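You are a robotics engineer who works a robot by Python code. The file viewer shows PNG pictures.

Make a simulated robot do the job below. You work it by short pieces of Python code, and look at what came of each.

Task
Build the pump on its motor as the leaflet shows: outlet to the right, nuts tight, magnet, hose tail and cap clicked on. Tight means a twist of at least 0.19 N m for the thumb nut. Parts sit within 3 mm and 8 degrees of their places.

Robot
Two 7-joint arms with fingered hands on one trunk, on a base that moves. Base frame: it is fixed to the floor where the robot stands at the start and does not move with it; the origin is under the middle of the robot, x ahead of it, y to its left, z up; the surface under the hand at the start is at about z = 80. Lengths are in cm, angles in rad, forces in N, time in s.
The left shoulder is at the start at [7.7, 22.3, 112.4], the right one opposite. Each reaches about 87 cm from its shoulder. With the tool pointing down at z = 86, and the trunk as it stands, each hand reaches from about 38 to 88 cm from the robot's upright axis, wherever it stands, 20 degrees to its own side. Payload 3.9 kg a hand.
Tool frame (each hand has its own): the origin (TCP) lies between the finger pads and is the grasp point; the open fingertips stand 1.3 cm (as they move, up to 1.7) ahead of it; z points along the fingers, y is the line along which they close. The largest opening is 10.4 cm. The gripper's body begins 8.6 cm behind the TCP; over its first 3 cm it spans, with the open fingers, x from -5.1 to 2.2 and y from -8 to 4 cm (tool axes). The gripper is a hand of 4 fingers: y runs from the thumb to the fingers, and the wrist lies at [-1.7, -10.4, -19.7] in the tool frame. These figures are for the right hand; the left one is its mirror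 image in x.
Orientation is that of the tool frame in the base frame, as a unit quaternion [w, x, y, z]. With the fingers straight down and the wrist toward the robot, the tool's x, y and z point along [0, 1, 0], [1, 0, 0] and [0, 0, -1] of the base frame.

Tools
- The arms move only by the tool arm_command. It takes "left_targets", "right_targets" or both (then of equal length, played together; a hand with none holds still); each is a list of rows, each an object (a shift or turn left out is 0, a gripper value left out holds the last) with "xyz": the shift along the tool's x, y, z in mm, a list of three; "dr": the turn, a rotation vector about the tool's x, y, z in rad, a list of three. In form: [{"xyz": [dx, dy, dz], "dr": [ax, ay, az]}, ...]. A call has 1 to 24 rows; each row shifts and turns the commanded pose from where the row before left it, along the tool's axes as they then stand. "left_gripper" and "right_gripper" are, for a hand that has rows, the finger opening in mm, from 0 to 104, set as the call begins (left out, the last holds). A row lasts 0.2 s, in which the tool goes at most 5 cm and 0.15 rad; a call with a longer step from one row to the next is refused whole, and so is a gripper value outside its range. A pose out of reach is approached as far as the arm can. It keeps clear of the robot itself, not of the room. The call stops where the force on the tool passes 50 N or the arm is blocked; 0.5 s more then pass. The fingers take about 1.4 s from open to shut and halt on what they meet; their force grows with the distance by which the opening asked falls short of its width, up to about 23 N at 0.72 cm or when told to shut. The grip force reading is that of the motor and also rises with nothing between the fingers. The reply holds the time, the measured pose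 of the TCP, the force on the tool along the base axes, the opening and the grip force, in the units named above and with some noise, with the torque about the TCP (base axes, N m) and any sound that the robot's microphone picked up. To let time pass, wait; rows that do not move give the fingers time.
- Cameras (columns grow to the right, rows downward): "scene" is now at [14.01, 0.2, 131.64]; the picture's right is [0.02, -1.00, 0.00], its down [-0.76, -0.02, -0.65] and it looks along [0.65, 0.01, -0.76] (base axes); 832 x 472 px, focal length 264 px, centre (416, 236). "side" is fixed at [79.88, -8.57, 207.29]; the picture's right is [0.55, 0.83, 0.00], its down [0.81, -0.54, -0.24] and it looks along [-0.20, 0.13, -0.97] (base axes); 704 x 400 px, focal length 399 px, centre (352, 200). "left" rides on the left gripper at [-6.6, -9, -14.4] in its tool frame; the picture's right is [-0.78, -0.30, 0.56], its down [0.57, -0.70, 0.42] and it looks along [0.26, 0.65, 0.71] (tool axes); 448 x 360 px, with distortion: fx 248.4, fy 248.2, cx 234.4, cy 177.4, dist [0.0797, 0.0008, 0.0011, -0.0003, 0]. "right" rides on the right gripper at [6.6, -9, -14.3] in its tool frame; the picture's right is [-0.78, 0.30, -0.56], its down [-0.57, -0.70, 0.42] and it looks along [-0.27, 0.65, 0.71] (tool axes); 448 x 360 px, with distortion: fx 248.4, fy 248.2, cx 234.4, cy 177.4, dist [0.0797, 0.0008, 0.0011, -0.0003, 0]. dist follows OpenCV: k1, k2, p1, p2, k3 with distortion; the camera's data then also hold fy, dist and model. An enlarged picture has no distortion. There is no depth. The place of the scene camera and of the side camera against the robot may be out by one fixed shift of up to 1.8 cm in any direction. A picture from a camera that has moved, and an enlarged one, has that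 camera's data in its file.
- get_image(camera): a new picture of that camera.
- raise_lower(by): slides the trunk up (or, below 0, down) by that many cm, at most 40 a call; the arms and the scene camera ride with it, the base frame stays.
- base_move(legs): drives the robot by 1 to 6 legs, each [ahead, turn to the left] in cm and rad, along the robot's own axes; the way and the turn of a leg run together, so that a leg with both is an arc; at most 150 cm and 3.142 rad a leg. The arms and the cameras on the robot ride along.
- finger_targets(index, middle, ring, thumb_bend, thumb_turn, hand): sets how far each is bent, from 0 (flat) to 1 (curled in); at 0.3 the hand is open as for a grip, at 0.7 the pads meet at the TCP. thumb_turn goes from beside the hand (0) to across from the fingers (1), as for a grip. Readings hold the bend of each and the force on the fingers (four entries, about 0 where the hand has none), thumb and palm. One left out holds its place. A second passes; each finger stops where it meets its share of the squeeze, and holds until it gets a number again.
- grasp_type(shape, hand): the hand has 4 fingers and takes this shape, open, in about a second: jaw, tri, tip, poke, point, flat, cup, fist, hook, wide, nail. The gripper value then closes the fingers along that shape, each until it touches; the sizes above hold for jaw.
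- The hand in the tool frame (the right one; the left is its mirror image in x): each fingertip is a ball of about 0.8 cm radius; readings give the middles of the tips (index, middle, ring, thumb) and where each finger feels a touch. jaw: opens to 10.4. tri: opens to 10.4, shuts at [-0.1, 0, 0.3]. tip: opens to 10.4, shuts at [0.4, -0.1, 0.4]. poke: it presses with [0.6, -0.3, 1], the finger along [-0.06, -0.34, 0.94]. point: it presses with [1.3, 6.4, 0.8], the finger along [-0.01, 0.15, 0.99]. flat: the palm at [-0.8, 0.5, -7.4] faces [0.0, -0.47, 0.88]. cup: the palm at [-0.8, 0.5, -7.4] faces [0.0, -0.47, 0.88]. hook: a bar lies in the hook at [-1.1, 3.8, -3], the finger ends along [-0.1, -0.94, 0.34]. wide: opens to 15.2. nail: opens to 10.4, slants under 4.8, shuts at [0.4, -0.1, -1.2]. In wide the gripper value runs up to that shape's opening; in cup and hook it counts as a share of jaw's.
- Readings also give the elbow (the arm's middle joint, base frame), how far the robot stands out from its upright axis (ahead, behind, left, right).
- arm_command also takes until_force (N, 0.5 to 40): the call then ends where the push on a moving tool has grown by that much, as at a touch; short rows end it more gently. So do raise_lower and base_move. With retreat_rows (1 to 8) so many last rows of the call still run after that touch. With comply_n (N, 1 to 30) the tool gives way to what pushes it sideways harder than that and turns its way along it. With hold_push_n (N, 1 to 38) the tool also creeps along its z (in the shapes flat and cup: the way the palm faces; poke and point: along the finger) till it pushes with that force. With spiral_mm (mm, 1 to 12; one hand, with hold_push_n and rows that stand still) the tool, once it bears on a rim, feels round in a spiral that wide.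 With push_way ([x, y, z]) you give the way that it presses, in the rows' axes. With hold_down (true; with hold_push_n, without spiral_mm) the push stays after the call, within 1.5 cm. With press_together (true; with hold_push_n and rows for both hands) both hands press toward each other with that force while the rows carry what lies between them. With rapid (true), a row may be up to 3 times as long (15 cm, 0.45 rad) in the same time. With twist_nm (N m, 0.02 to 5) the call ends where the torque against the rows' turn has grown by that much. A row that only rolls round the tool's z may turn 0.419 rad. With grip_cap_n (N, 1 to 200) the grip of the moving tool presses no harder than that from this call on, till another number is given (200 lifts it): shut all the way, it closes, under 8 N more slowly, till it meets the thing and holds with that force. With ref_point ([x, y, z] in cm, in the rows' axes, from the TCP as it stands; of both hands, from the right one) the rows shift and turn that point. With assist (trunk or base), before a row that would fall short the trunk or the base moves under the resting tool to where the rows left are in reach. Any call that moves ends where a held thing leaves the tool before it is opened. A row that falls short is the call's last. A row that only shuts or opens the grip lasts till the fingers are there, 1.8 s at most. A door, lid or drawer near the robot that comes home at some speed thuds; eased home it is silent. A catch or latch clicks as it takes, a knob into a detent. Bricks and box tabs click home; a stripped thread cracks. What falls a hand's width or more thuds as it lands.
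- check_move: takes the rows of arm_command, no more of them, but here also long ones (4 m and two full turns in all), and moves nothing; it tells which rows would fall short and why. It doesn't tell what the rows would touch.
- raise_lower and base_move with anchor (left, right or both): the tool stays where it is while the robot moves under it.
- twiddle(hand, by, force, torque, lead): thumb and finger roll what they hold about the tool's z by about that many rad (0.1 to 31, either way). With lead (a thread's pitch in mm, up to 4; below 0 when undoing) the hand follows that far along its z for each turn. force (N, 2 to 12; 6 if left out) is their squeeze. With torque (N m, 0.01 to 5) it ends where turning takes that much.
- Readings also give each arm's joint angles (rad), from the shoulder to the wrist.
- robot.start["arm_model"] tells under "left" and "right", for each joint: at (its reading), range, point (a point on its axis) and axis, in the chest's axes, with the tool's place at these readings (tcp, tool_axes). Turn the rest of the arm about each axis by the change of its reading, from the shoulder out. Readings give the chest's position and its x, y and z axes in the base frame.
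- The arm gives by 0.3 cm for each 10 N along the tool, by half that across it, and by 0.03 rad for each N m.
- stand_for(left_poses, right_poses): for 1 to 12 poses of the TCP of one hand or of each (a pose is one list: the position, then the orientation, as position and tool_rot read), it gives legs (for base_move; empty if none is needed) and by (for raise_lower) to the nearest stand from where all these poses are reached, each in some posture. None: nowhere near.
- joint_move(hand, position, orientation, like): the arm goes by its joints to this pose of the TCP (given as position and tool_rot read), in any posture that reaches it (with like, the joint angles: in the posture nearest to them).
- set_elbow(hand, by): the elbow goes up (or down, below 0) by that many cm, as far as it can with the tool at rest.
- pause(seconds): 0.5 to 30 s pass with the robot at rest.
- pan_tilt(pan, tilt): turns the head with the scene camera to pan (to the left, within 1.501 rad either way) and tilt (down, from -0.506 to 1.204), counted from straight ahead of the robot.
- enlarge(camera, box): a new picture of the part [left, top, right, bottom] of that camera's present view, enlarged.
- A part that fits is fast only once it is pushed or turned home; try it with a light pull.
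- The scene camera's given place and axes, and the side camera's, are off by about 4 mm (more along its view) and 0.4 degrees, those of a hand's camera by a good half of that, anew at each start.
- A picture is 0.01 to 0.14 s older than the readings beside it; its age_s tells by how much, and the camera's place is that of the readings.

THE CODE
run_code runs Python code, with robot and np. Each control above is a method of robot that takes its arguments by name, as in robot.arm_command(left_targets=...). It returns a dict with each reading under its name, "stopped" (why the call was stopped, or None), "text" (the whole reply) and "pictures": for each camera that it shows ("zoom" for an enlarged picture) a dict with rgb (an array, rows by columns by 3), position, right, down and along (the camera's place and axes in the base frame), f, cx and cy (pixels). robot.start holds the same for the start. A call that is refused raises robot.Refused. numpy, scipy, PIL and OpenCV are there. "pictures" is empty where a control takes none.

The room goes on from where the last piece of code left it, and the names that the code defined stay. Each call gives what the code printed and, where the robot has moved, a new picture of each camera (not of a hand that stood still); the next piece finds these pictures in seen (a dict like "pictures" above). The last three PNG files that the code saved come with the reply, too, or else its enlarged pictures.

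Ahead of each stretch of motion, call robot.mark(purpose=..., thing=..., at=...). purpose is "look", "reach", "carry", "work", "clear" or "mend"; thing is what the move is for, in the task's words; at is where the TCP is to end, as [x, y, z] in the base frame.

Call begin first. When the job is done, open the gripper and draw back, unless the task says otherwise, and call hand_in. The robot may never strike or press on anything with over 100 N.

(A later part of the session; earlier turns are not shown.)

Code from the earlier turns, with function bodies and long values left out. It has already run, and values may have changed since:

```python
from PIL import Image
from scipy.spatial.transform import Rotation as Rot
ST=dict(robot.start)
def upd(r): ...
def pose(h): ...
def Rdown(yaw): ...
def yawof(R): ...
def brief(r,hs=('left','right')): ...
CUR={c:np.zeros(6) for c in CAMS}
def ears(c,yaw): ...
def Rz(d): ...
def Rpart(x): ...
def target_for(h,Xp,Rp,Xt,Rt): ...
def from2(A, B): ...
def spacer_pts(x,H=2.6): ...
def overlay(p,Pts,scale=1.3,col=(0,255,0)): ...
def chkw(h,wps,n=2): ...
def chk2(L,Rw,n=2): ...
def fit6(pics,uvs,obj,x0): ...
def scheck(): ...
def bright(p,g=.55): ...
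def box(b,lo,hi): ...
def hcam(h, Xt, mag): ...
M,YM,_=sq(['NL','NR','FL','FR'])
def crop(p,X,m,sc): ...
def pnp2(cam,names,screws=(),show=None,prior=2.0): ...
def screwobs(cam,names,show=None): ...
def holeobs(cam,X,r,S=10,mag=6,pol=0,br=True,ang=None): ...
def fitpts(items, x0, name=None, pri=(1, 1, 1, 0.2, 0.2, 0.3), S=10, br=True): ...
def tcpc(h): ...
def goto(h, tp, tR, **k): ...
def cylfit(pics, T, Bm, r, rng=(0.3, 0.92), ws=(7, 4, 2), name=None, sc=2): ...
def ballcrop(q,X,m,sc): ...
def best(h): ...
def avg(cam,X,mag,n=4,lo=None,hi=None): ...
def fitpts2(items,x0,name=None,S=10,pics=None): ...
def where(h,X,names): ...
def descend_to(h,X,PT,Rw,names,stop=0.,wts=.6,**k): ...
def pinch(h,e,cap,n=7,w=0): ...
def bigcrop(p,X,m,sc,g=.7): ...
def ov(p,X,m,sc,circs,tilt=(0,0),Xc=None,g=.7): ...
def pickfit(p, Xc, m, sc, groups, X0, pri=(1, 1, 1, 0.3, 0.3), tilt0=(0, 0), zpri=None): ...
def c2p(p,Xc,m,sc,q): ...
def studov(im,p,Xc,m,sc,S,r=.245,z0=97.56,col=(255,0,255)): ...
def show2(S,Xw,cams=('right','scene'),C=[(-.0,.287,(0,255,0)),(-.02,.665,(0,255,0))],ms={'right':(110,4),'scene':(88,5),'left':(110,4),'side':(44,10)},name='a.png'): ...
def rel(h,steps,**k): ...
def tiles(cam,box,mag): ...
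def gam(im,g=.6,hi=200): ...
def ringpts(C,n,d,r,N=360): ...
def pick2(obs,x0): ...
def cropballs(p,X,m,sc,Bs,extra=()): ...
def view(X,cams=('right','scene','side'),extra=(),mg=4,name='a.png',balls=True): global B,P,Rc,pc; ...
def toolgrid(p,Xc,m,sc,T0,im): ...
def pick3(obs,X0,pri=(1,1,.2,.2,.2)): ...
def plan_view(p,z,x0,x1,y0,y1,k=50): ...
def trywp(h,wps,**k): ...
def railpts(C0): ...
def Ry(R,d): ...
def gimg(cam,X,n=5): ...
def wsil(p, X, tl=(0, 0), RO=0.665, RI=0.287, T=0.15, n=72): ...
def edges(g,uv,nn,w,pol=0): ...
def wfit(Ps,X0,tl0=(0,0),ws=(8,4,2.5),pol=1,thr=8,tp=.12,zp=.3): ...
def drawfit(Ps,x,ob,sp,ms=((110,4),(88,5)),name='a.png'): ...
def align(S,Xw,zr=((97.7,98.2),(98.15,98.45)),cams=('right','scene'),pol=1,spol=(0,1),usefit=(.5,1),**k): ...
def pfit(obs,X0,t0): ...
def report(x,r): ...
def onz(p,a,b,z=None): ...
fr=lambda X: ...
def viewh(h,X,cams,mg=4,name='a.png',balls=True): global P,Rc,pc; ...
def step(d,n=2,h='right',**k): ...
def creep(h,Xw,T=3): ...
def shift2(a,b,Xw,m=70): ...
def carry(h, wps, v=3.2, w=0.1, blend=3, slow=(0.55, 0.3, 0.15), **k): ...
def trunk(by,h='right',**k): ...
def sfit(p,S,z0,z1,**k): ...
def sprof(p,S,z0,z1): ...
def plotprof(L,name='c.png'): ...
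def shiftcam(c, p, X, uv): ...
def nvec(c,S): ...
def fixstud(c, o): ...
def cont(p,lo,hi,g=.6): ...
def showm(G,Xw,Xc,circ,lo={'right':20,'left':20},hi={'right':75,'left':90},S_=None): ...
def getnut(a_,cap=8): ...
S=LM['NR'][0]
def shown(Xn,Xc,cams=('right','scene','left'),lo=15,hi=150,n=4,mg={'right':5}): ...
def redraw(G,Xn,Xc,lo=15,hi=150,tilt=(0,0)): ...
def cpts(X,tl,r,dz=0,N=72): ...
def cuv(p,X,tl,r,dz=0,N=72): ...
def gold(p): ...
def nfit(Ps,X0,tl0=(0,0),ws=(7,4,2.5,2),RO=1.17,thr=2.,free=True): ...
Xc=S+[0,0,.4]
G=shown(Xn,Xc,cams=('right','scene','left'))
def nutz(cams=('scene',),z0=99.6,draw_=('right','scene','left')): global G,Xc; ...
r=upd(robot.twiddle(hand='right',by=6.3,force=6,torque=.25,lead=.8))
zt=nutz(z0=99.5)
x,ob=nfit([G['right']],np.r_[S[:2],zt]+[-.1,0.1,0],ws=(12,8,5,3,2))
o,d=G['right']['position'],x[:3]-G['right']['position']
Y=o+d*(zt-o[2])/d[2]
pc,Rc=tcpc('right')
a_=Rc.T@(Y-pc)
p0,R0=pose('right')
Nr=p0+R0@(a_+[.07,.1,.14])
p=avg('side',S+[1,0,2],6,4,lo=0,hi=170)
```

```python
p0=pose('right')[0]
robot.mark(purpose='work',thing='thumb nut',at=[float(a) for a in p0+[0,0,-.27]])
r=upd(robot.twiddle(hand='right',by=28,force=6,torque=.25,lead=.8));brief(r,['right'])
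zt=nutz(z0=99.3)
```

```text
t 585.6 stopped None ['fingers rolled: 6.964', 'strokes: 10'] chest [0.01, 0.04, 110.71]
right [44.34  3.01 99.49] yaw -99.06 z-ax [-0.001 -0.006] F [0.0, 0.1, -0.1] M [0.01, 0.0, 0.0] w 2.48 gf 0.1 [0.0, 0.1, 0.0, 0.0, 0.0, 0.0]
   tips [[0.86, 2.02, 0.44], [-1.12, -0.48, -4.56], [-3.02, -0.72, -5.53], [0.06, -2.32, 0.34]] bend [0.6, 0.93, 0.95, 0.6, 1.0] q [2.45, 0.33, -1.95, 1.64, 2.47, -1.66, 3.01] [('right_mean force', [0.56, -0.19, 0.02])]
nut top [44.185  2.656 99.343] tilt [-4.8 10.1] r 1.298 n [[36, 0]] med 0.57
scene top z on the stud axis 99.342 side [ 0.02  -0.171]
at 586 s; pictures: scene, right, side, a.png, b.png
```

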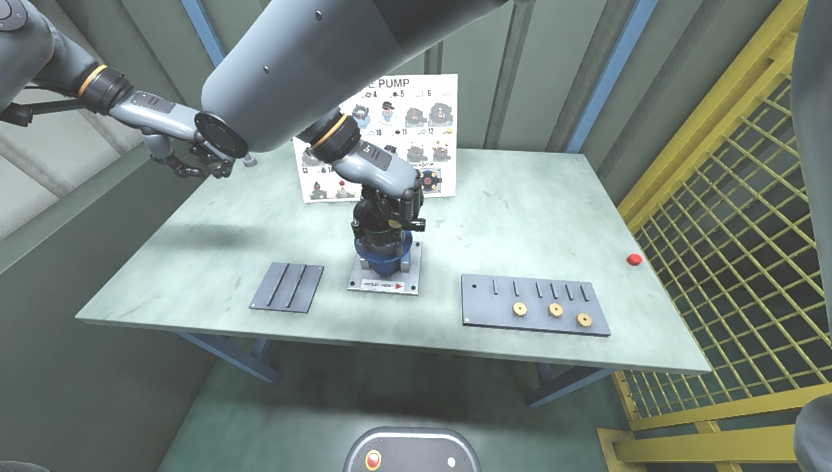

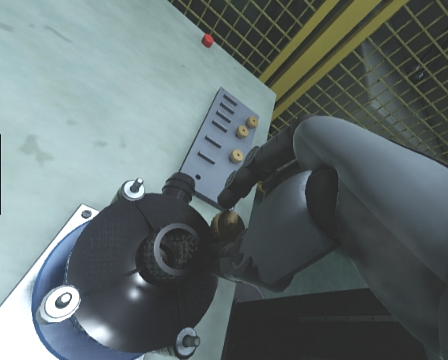

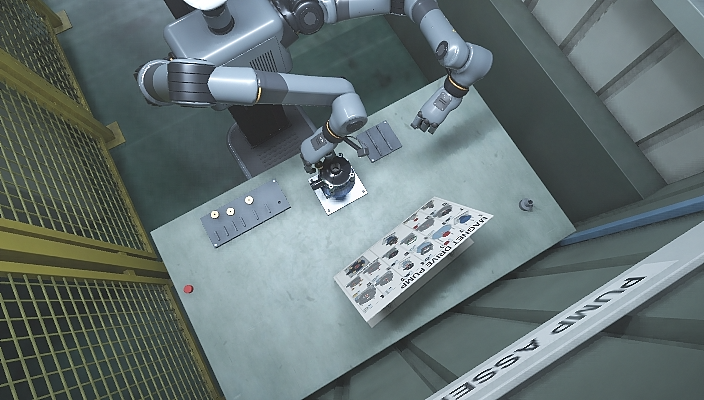

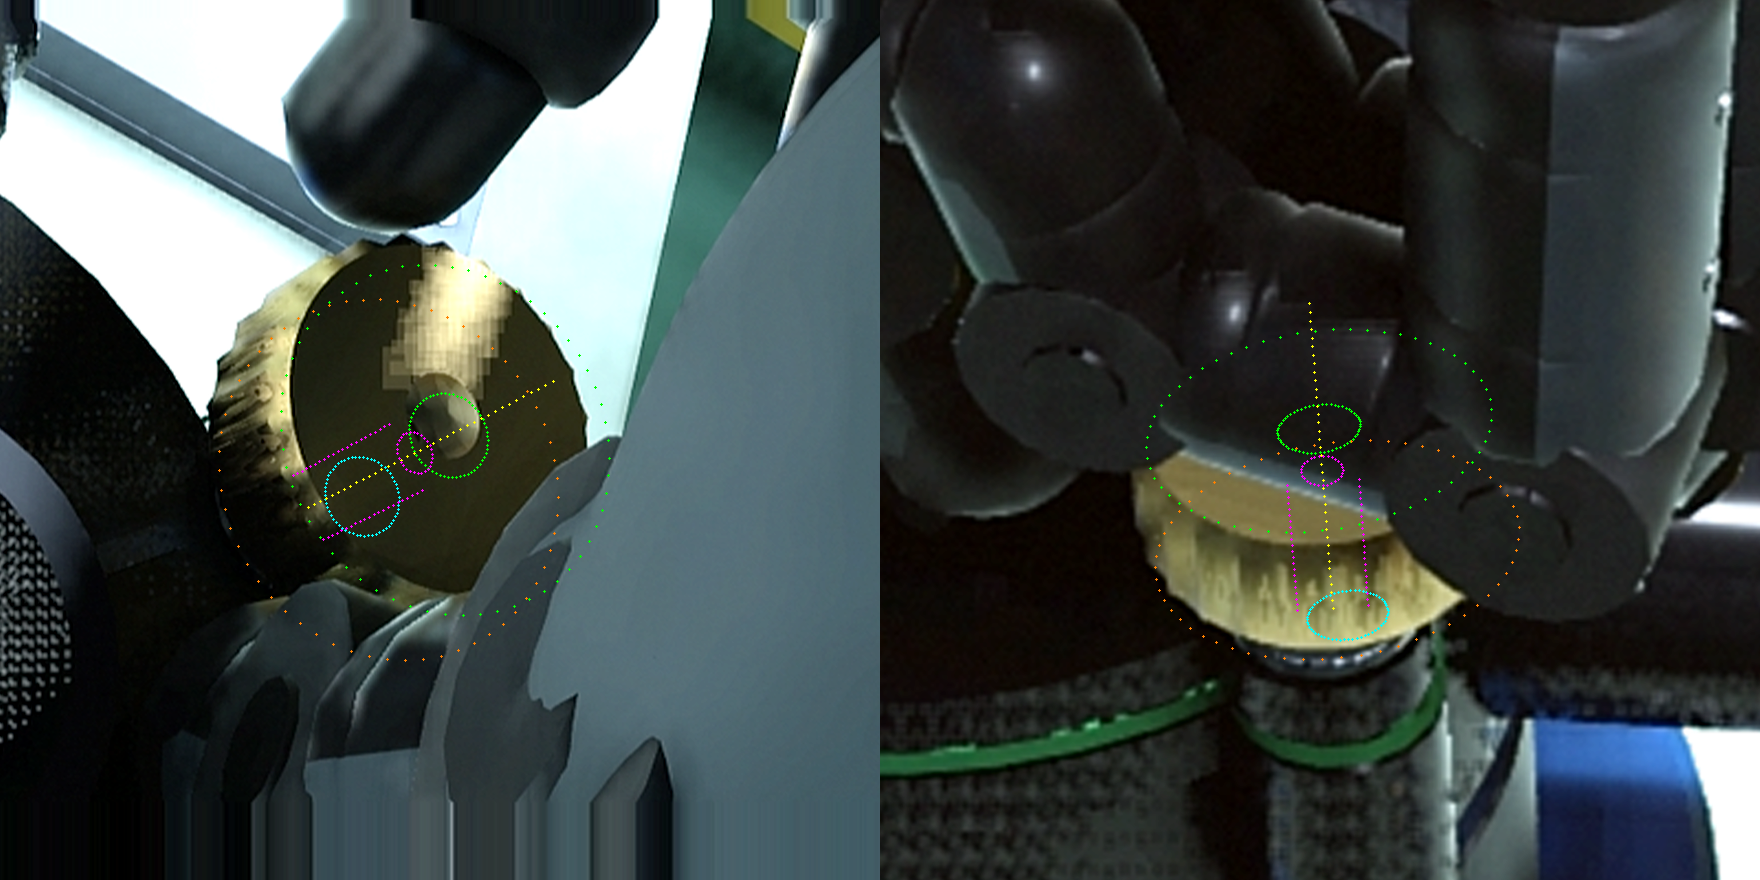

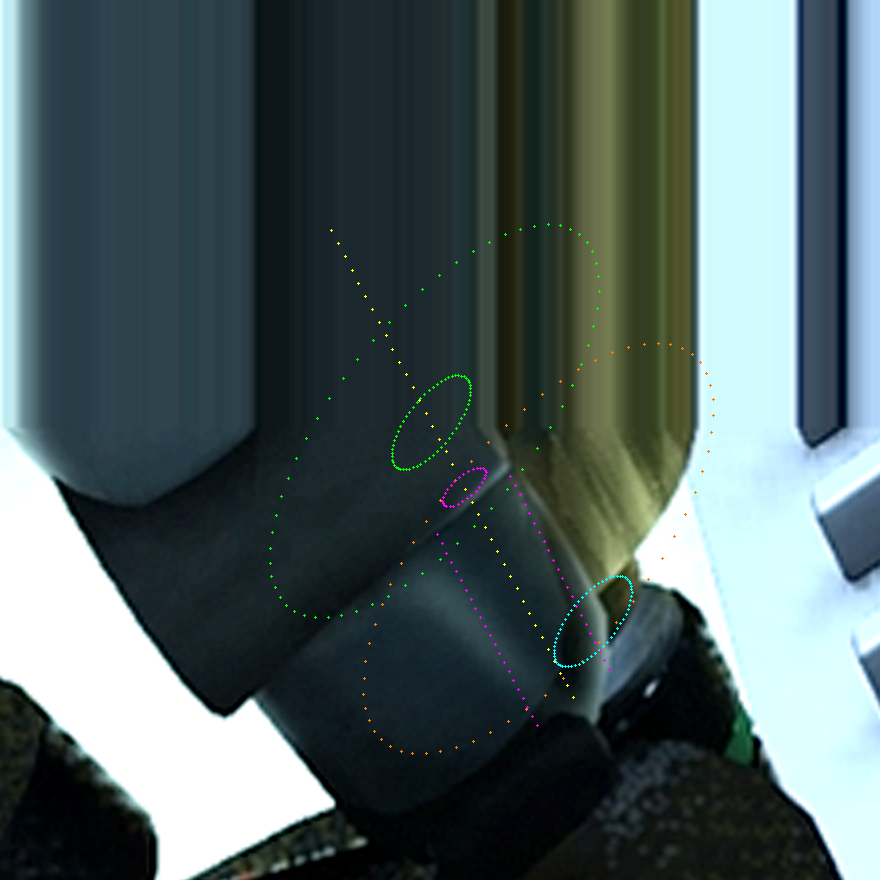

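```python
print('\n'.join(l for l in r['text'].split('\n') if not l.startswith('left')))
zt=99.46
def nutin(zt,guess=None,show=True):
    global G
    pc,Rc=tcpc('right');g=np.r_[S[:2],zt] if guess is None else pc+Rc@guess
    G=shown(g,g,cams=('right',),n=3)
    x,ob=nfit(list(G.values()),g,ws=(14,9,5,3,2))
    o,d=G['right']['position'],x[:3]-G['right']['position'];Y=o+d*(zt-o[2])/d[2]
    a_=Rc.T@(Y-pc)+[.07,.1,.14];p0,R0=pose('right');Nr=p0+R0@a_;print('nut top in reading tool frame',a_,'Nr',Nr,'Nr-S',Nr-S)
    redraw(G,x[:3],g,tilt=x[3:5]);return a_,Nr
CUR['right'][:]=0
pnp2('right',['NL','FL','FR'])
a_,Nr=nutin(zt)
for yw in(-8,-92):
    t=robot.check_move(right_targets=[{'xyz':[0,0,0],'dr':[0,0,float(np.radians(yawof(pose('right')[1])-yw))]}])['text'];print(yw,t)
p=avg('right',M+[0,0,0],1.6,3,lo=0,hi=150);Image.fromarray(p['rgb']).resize((p['rgb'].shape[1]*3,p['rgb'].shape[0]*3),Image.LANCZOS).save('b.png')
```

```text
clock: 585.6
right_position: [44.34, 3.01, 99.49]
right_tool_rot: [0.003, 0.997, -0.079, 0.0]
right_wrist_force: [0.0, 0.1, -0.1]
right_mean force: [0.56, -0.19, 0.02]
right_moment: [0.01, 0.0, 0.0]
right_grip_width: 2.48
right_finger_force: 0.1
right_shape: tip
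right_bend: [0.6, 0.93, 0.95, 0.6, 1.0]
right_finger forces: [0.0, 0.1, 0.0, 0.0, 0.0, 0.0]
right_fingertips: [[0.86, 2.02, 0.44], [-1.12, -0.48, -4.56], [-3.02, -0.72, -5.53], [0.06, -2.32, 0.34]]
right_joint angles: [2.449, 0.333, -1.948, 1.639, 2.466, -1.66, 3.011]
right_elbow: [27.82, -13.15, 134.51]
trunk travel left (down, up): [-56.1, 37.9]
robot x, y, heading: [-0.05, 0.07, -0.001]
stands out: [56.7, 23.5, 56.6, 28.6]
chest position: [0.01, 0.04, 110.71]
chest axes: [[1.0, -0.0011, -0.0001], [0.0011, 1.0, -0.0002], [0.0001, 0.0002, 1.0]]
head pan, tilt: [0.021, 0.864]
fingers rolled: 6.964
strokes: 10
pnp ['NL', 'FL', 'FR'] d [-0.045 -0.046  0.146] [0.1 0.1 0.7] res sig 0.26
nut top [44.338  2.99  99.739] tilt [-0.3  0.1] r 1.141 n [[60, 29]] med 0.45
nut top in reading tool frame [-0.146  0.062  0.071] Nr [44.186  2.971 99.419] Nr-S [0.02  0.144 0.485]
-8 every row is in reach
right fingertips at the last pose, as now bent (base frame): [[46.5, 3.5, 98.9], [43.9, 1.9, 104.1], [43.3, 0.1, 104.9], [42.1, 3.2, 99.2]]
-92 every row is in reach
right fingertips at the last pose, as now bent (base frame): [[45.2, 0.9, 99.0], [43.3, 3.4, 104.1], [41.4, 3.8, 104.9], [44.5, 5.2, 99.1]]
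at 586 s; pictures: scene, side, a.png, b.png
```

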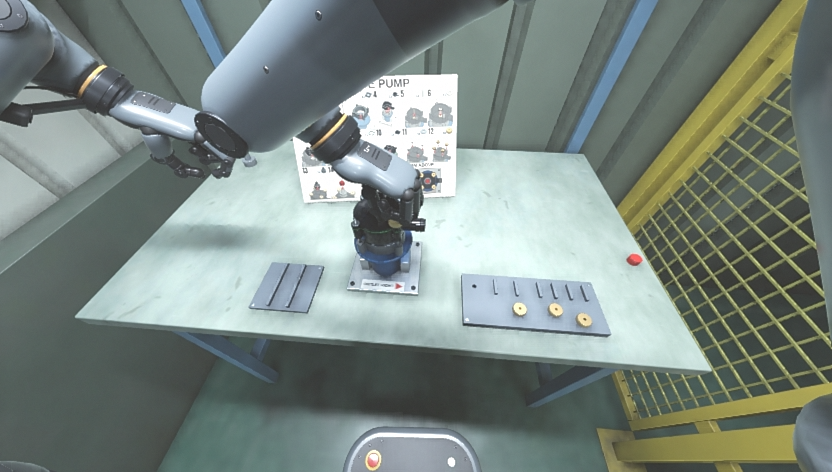

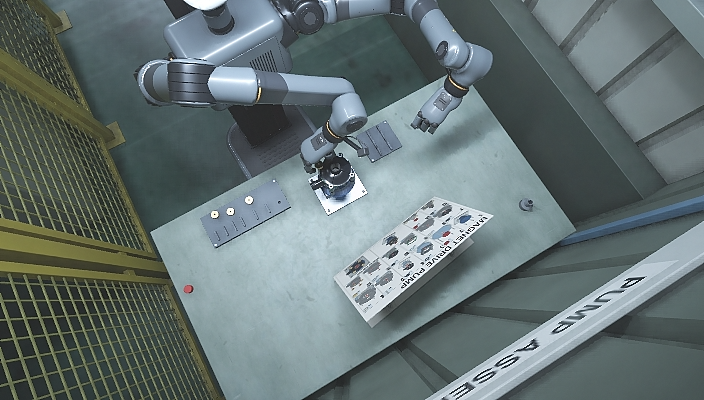

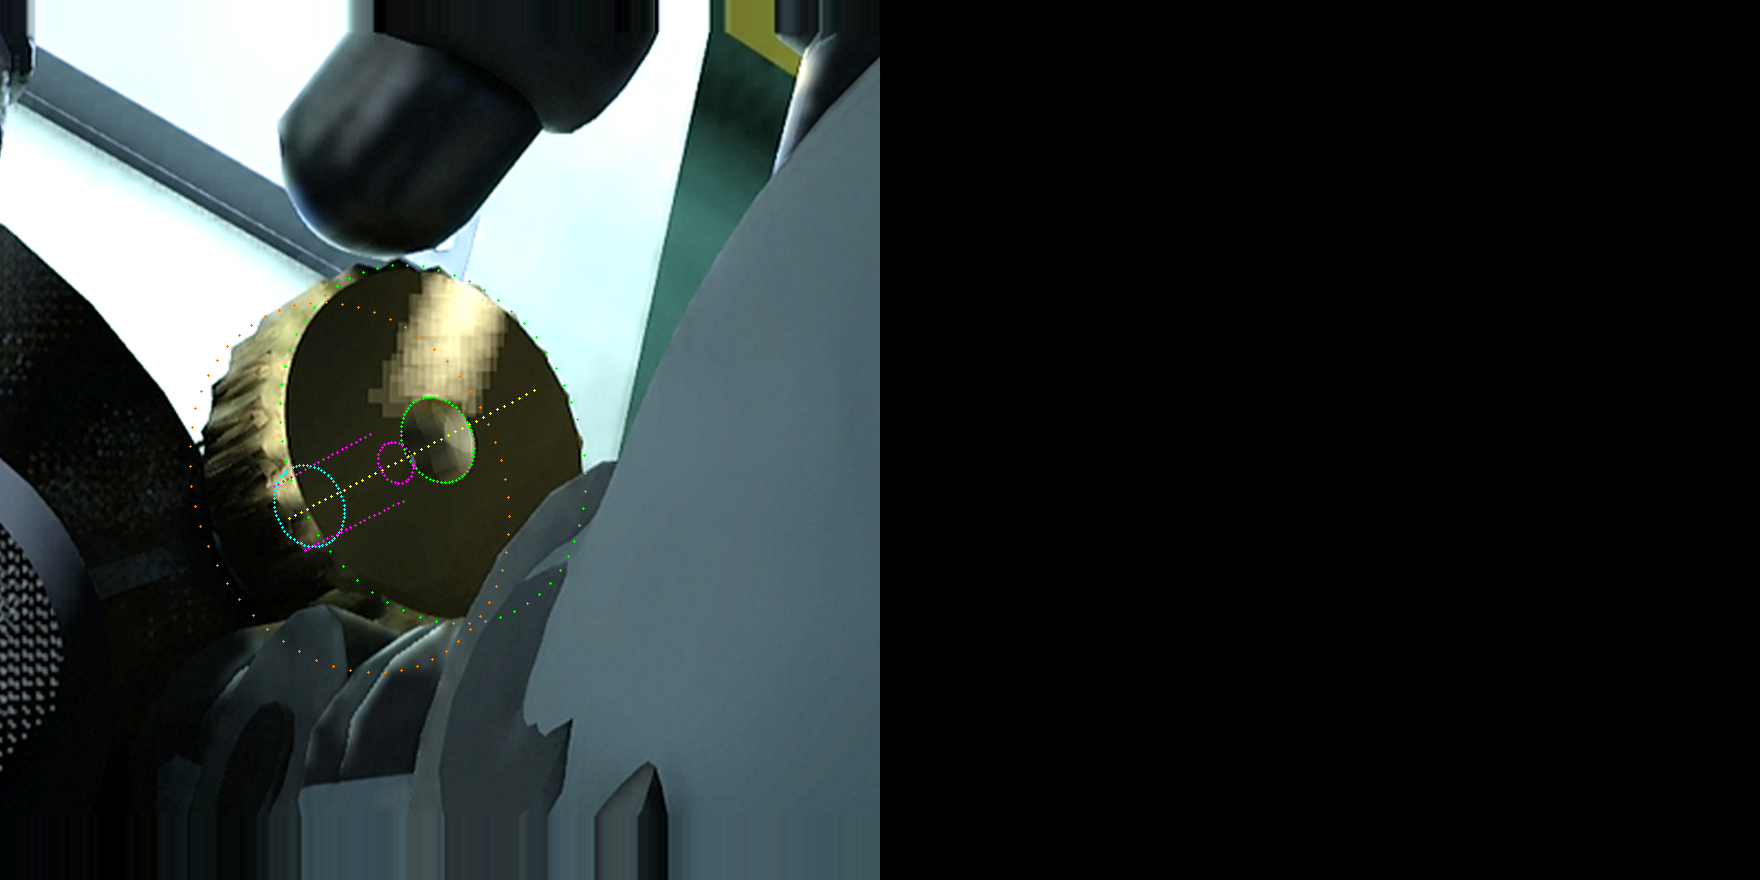

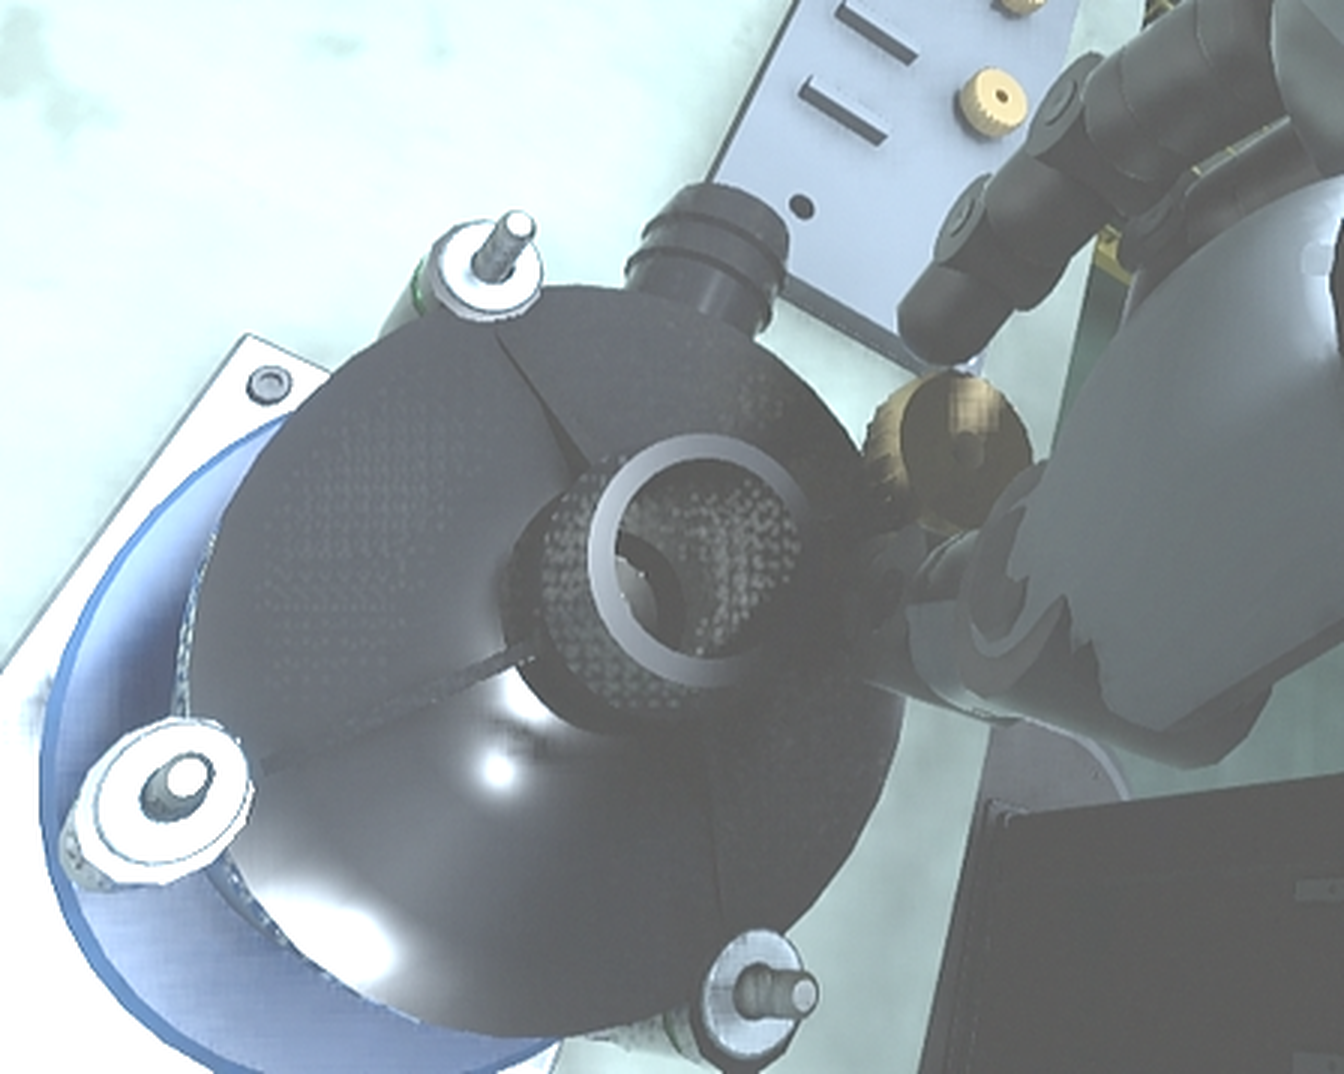

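```python
cN=np.array([.42,-.12,0.])
def rollrows(a,mx=.36):
    n=max(3,int(np.ceil(abs(a)/mx+1.6)));pr=np.ones(n);pr[0]=.45;pr[-1]=.3
    if n>=5: pr[1]=.9;pr[-2]=.7
    while np.abs(pr/pr.sum()*a).max()>.41: pr=np.insert(pr,2,1.)
    return [{'xyz':[0,0,0],'dr':[0,0,float(x)]} for x in pr/pr.sum()*a]
def wrap(a): return (a+180)%360-180
def line(r,tag):
    p,R=pose('right');print('%s t%.1f yaw %.1f'%(tag,r['clock'],yawof(R)),'axis',(p+R@cN).round(2),'F',ST['right_wrist_force'],'Mz',ST['right_moment'][2],'w',ST['right_grip_width'],np.array(ST['right_finger forces'])[[0,1,2,4]].tolist(),r.get('right_touch'),(r['stopped'] or '')[:90],[l for l in r['text'].split('\n') if 'sound' in l or 'heard' in l or 'click' in l or 'crack' in l])
def back(yaw,Nr,z,g=31,tol=.09):
    p,R=pose('right');Rv=Rdown(yawof(R));d=np.r_[Nr[:2],z]-(p+R@cN);rv=Rot.from_matrix(R.T@Rv).as_rotvec()
    rows=[{'xyz':[0,0,0]}]
    if np.linalg.norm(d)>tol or np.linalg.norm(rv)>.012: rows+=[{'xyz':[float(x) for x in R.T@d*10],'dr':[float(x) for x in rv]}]
    rows+=rollrows(np.radians(wrap(yawof(R)-yaw)))
    r=upd(robot.arm_command(right_targets=rows,right_gripper=float(g),ref_point=[float(x) for x in cN]));line(r,'back');return r
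def fwd(yaw,cap=6,tw=.08,mx=.36,g=13):
    p,R=pose('right');rows=[{'xyz':[0,0,0]}]+rollrows(np.radians(wrap(yawof(R)-yaw)),mx)
    r=upd(robot.arm_command(right_targets=rows,right_gripper=float(g),grip_cap_n=cap,twist_nm=tw,ref_point=[float(x) for x in cN]));line(r,'fwd ');return r
robot.mark(purpose='work',thing='thumb nut',at=[float(Nr[0]),float(Nr[1]),99.2])
r=back(-8,Nr,99.28)
r=fwd(-92)
Xc=S+[0,0,.3];G=shown(np.r_[S[:2],99.44],Xc,cams=('right','scene'))
```

```text
back t588.3 yaw -7.7 axis [44.21  2.96 99.27] F [0.1, -0.3, -0.9] Mz 0.04 w 2.73 [0.0, 0.1, 0.1, 0.1] None  []
fwd  t590.6 yaw -92.4 axis [44.21  2.88 99.12] F [0.7, -0.7, -0.6] Mz 0.02 w 1.81 [6.1, 0.1, 0.0, 5.7] [[0.61, 1.09, 0.42], None, None, [0.11, -1.2, 0.33]]  []
at 591 s; pictures: scene, right, side, a.png
```

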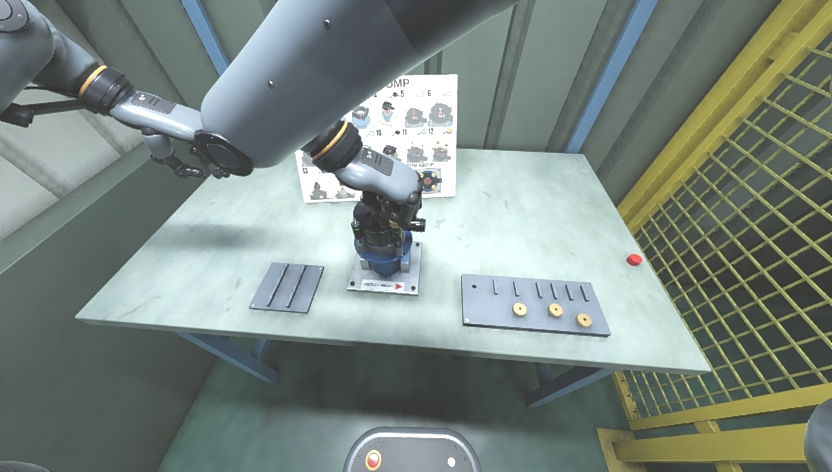

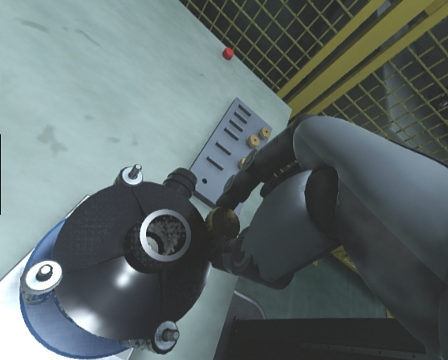

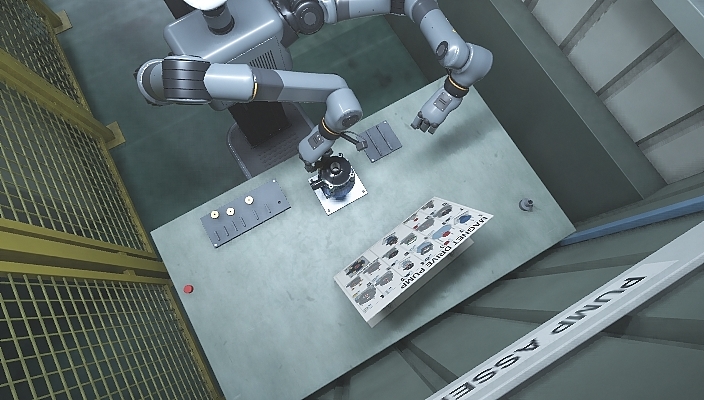

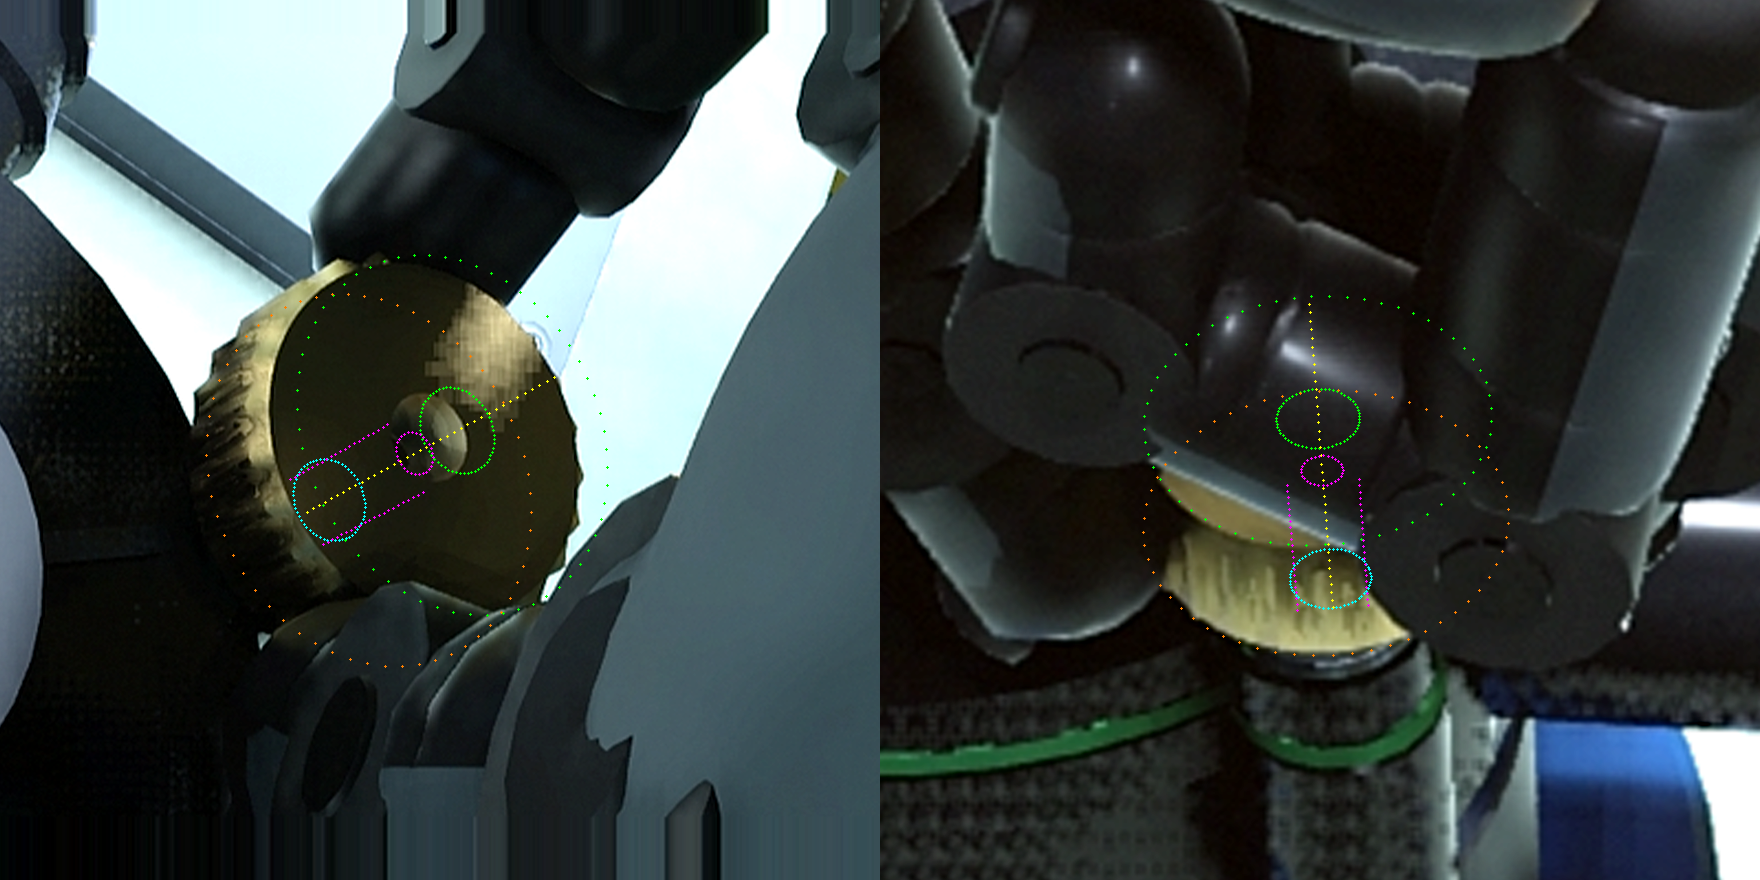

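```python
def rundown(y0,y1,Nr,z,n=12,zmin=99.08):
    for i in range(n):
        zz=max(zmin,z-i*.08*abs(wrap(y0-y1))/360)
        r=back(y0,Nr,zz,g=32,tol=.14)
        if r['stopped'] or max(ST['right_finger forces'])>1.5: print('contact on the back stroke');return i
        r=fwd(y1)
        if r['stopped'] or abs(ST['right_moment'][2])>.075 or max(ST['right_finger forces'][1:3])>1 or np.linalg.norm(ST['right_wrist_force'])>6: return i+1
    return n
k=rundown(-8,-92,Nr,99.26,n=12);print(k)
G=shown(np.r_[S[:2],99.27],Xc,cams=('right','scene'))
```

```text
back t593.5 yaw -7.7 axis [44.24  3.14 99.4 ] F [-0.1, 0.1, 1.2] Mz 0.03 w 3.1 [0.0, 0.0, 0.0, 0.1] None  []
fwd  t595.9 yaw -92.2 axis [44.25  2.92 99.39] F [1.0, 0.5, -0.3] Mz 0.01 w 2.39 [4.4, 0.0, 0.0, 4.8] [[0.69, 1.07, 0.32], None, None, [0.1, -1.16, 0.2]]  []
back t598.7 yaw -8.2 axis [44.15  3.   99.23] F [-0.1, -0.2, 0.0] Mz 0.04 w 3.37 [0.0, 0.1, 0.0, 0.0] None  []
fwd  t601.1 yaw -92.2 axis [44.13  3.16 99.26] F [1.6, -0.4, 2.6] Mz 0.02 w 2.08 [4.8, 0.0, 0.0, 4.4] [[0.73, 1.19, 0.37], None, None, [0.09, -1.07, 0.29]]  []
back t604.0 yaw -7.5 axis [44.15  2.87 99.18] F [0.1, -0.1, 0.1] Mz 0.05 w 3.09 [0.0, 0.0, 0.1, 0.1] None  []
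fwd  t606.5 yaw -92.2 axis [44.18  2.87 99.16] F [0.7, -0.6, 0.1] Mz 0.01 w 1.84 [6.2, 0.1, 0.1, 5.4] [[0.74, 1.03, 0.46], None, None, [-0.05, -1.31, 0.26]]  []
back t609.1 yaw -7.7 axis [44.13  2.96 99.2 ] F [0.1, 0.8, 0.8] Mz 0.02 w 3.51 [0.0, 0.0, 0.0, 0.1] None  []
fwd  t611.3 yaw -92.3 axis [44.1   2.84 99.21] F [-2.7, 2.2, 0.0] Mz 0.02 w 2.46 [2.5, 0.0, 0.1, 5.2] [[0.69, 1.13, 0.26], None, None, [0.12, -1.22, 0.2]]  []
back t614.1 yaw -7.7 axis [44.29  2.82 99.19] F [0.6, 0.2, -0.3] Mz -0.04 w 3.05 [0.0, 0.0, 0.0, 0.1] None  []
fwd  t616.4 yaw -92.4 axis [44.18  2.79 99.21] F [1.1, 0.1, 0.8] Mz 0.02 w 1.88 [5.3, 0.0, 0.1, 5.0] [[0.78, 1.09, 0.49], None, None, [0.12, -1.24, 0.33]]  []
back t619.2 yaw -7.7 axis [44.32  3.05 99.24] F [-0.4, 0.1, 1.3] Mz 0.01 w 3.02 [0.2, 0.0, 0.0, 0.0] None  []
fwd  t621.7 yaw -92.9 axis [44.41  3.04 99.15] F [6.2, -3.3, 0.0] Mz 0.03 w 1.63 [9.3, 0.1, 0.0, 3.9] [[0.6, 1.19, 0.38], None, None, [0.12, -1.24, 0.2]]  []
6
at 622 s; pictures: scene, side, a.png
```

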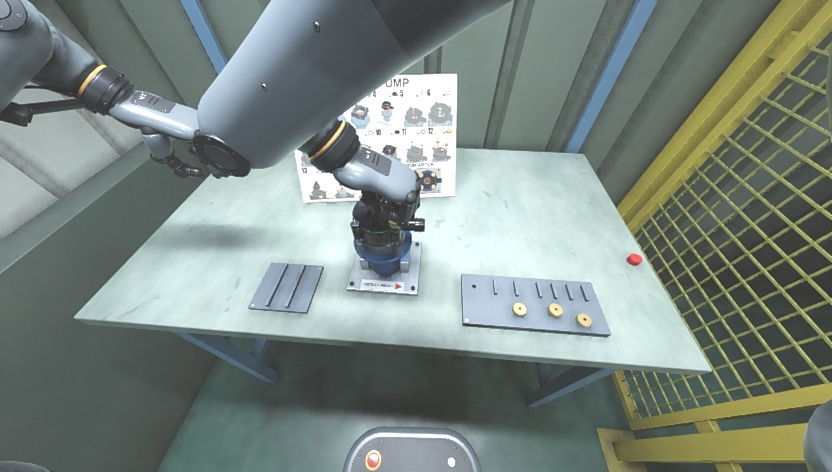

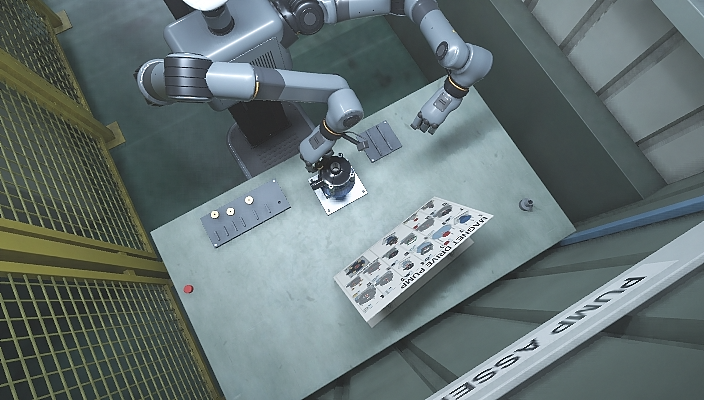

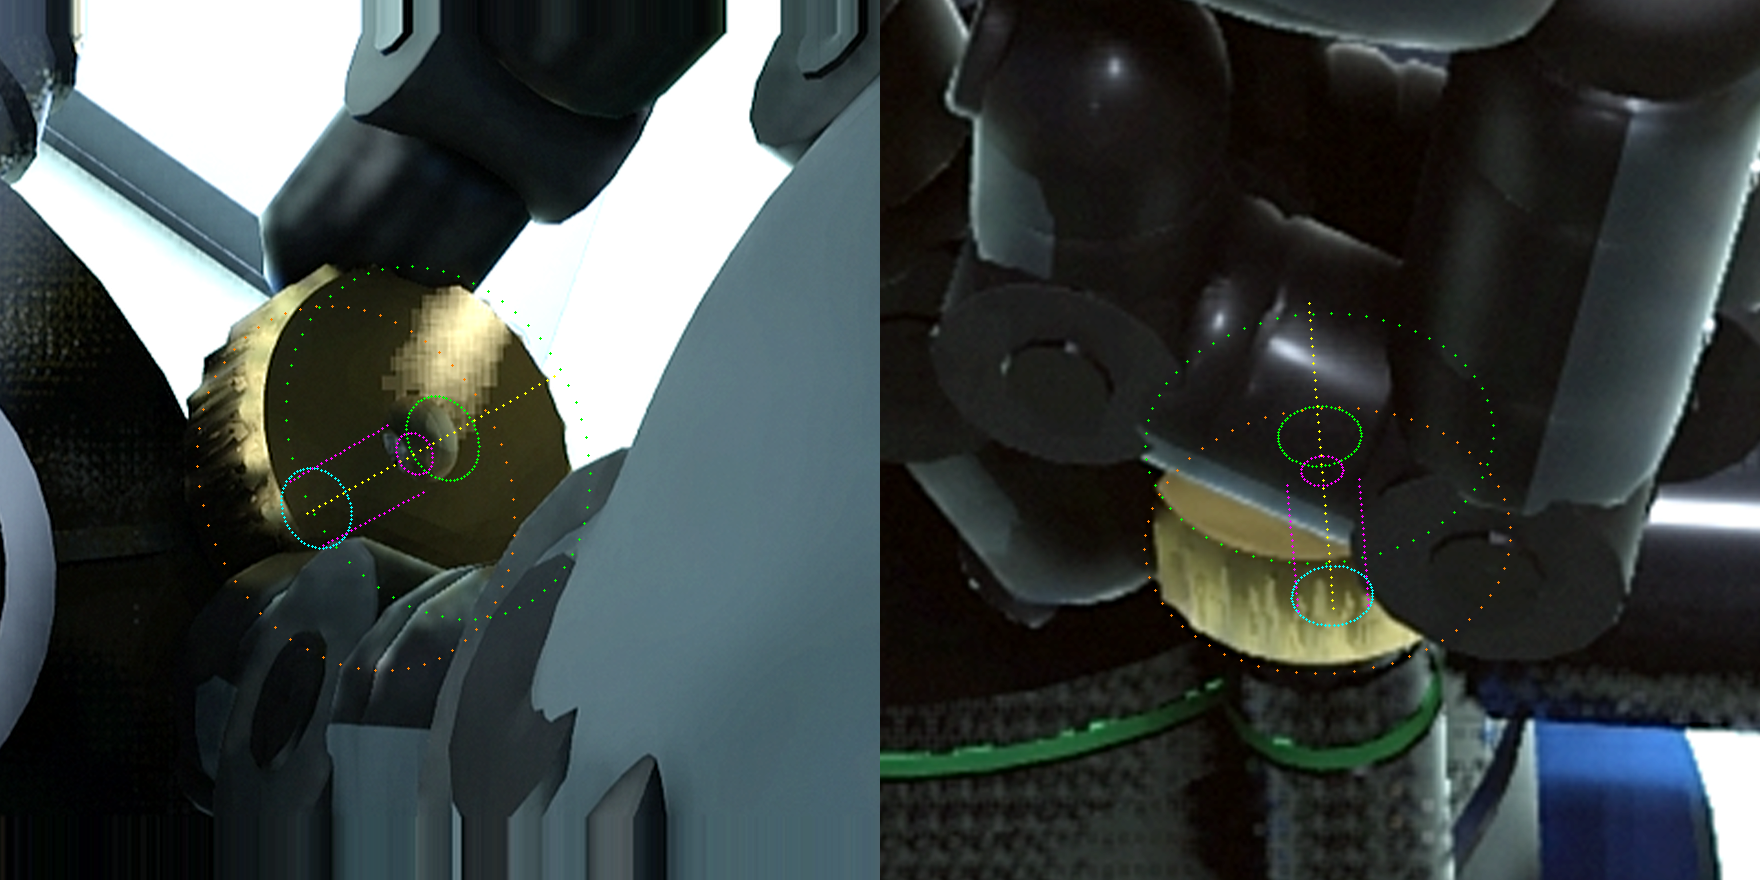

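```python
HIST=[]
def back(yaw,Nr,z,g=32,tol=.13,gain=.75):
    p,R=pose('right');Rv=Rdown(yawof(R));HIST.append(p+R@cN);d=(np.r_[Nr[:2],z]-np.mean(HIST[-4:],0));rv=Rot.from_matrix(R.T@Rv).as_rotvec()
    rows=[{'xyz':[0,0,0]}]
    if np.linalg.norm(d)>tol or np.linalg.norm(rv)>.015:
        d*=gain;rows+=[{'xyz':[float(x) for x in R.T@d*10],'dr':[float(x) for x in rv*.7]}]
        for i in range(len(HIST)): HIST[i]=HIST[i]+d
    rows+=rollrows(np.radians(wrap(yawof(R)-yaw)))
    r=upd(robot.arm_command(right_targets=rows,right_gripper=float(g),ref_point=[float(x) for x in cN]));line(r,'back');p,R=pose('right');HIST.append(p+R@cN);return r
def rundown(y0,y1,Nr,z,n=12,zmin=99.12):
    for i in range(n):
        zz=max(zmin,z-i*.08*abs(wrap(y0-y1))/360)
        r=back(y0,Nr,zz)
        if r['stopped'] or max(ST['right_finger forces'])>1.5: print('contact on the back stroke');return i
        r=fwd(y1)
        if r['stopped'] or abs(ST['right_moment'][2])>.075 or max(ST['right_finger forces'][1:3])>1 or np.linalg.norm(ST['right_wrist_force'])>8: return i+1
    return n
Nr=np.array([44.18,2.89,99.2]);HIST[:]=[np.array([44.32,3.05,99.24])]
k=rundown(-8,-92,Nr,99.15,n=5);print(k)
G=shown(np.r_[S[:2],99.27],Xc,cams=('right','scene'))
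```

```text
back t625.0 yaw -7.1 axis [44.09  3.06 99.12] F [0.0, 0.2, 0.6] Mz -0.02 w 3.32 [0.1, 0.0, 0.1, 0.0] None  []
fwd  t627.5 yaw -92.3 axis [44.17  2.95 99.12] F [3.3, -1.8, -0.4] Mz -0.01 w 2.08 [6.2, 0.0, 0.0, 3.4] [[0.57, 1.18, 0.42], None, None, [0.34, -1.21, 0.2]]  []
back t630.2 yaw -8.0 axis [44.09  2.96 99.1 ] F [-0.3, -0.9, 1.2] Mz 0.01 w 3.14 [0.0, 0.0, 0.1, 0.0] None  []
fwd  t632.6 yaw -92.2 axis [44.31  3.1  98.99] F [2.1, -2.0, 0.4] Mz 0.02 w 2.0 [7.1, 0.1, 0.0, 4.4] [[0.73, 1.23, 0.39], None, None, [0.08, -1.23, 0.29]]  []
back t635.5 yaw -7.7 axis [44.21  2.98 99.04] F [-0.1, 0.0, -0.3] Mz 0.01 w 3.09 [0.0, 0.0, 0.1, 0.0] None  []
fwd  t637.8 yaw -92.3 axis [44.14  2.99 99.07] F [1.7, -1.2, -0.3] Mz 0.04 w 1.7 [7.2, 0.0, 0.0, 6.1] [[0.74, 1.13, 0.32], None, None, [-0.03, -1.24, 0.29]]  []
back t640.8 yaw -7.5 axis [44.19  2.75 98.98] F [-0.5, -0.4, 0.2] Mz -0.01 w 2.9 [0.1, 0.0, 0.0, 0.1] None  []
fwd  t643.2 yaw -92.1 axis [44.09  2.92 99.14] F [1.6, -1.7, -0.3] Mz 0.07 w 1.75 [6.8, 0.0, 0.0, 5.5] [[0.74, 1.01, 0.32], None, None, [-0.04, -1.31, 0.3]]  []
back t645.9 yaw -8.0 axis [44.07  3.03 99.28] F [0.6, 0.5, 0.6] Mz 0.01 w 3.06 [0.0, 0.0, 0.1, 0.0] None  []
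fwd  t648.5 yaw -92.3 axis [44.18  2.98 99.03] F [1.4, -0.1, 0.5] Mz 0.09 w 2.09 [5.8, 0.1, 0.0, 5.1] [[0.57, 1.15, 0.41], None, None, [0.12, -1.23, 0.18]]  []
5
at 648 s; pictures: scene, right, side, a.png
```

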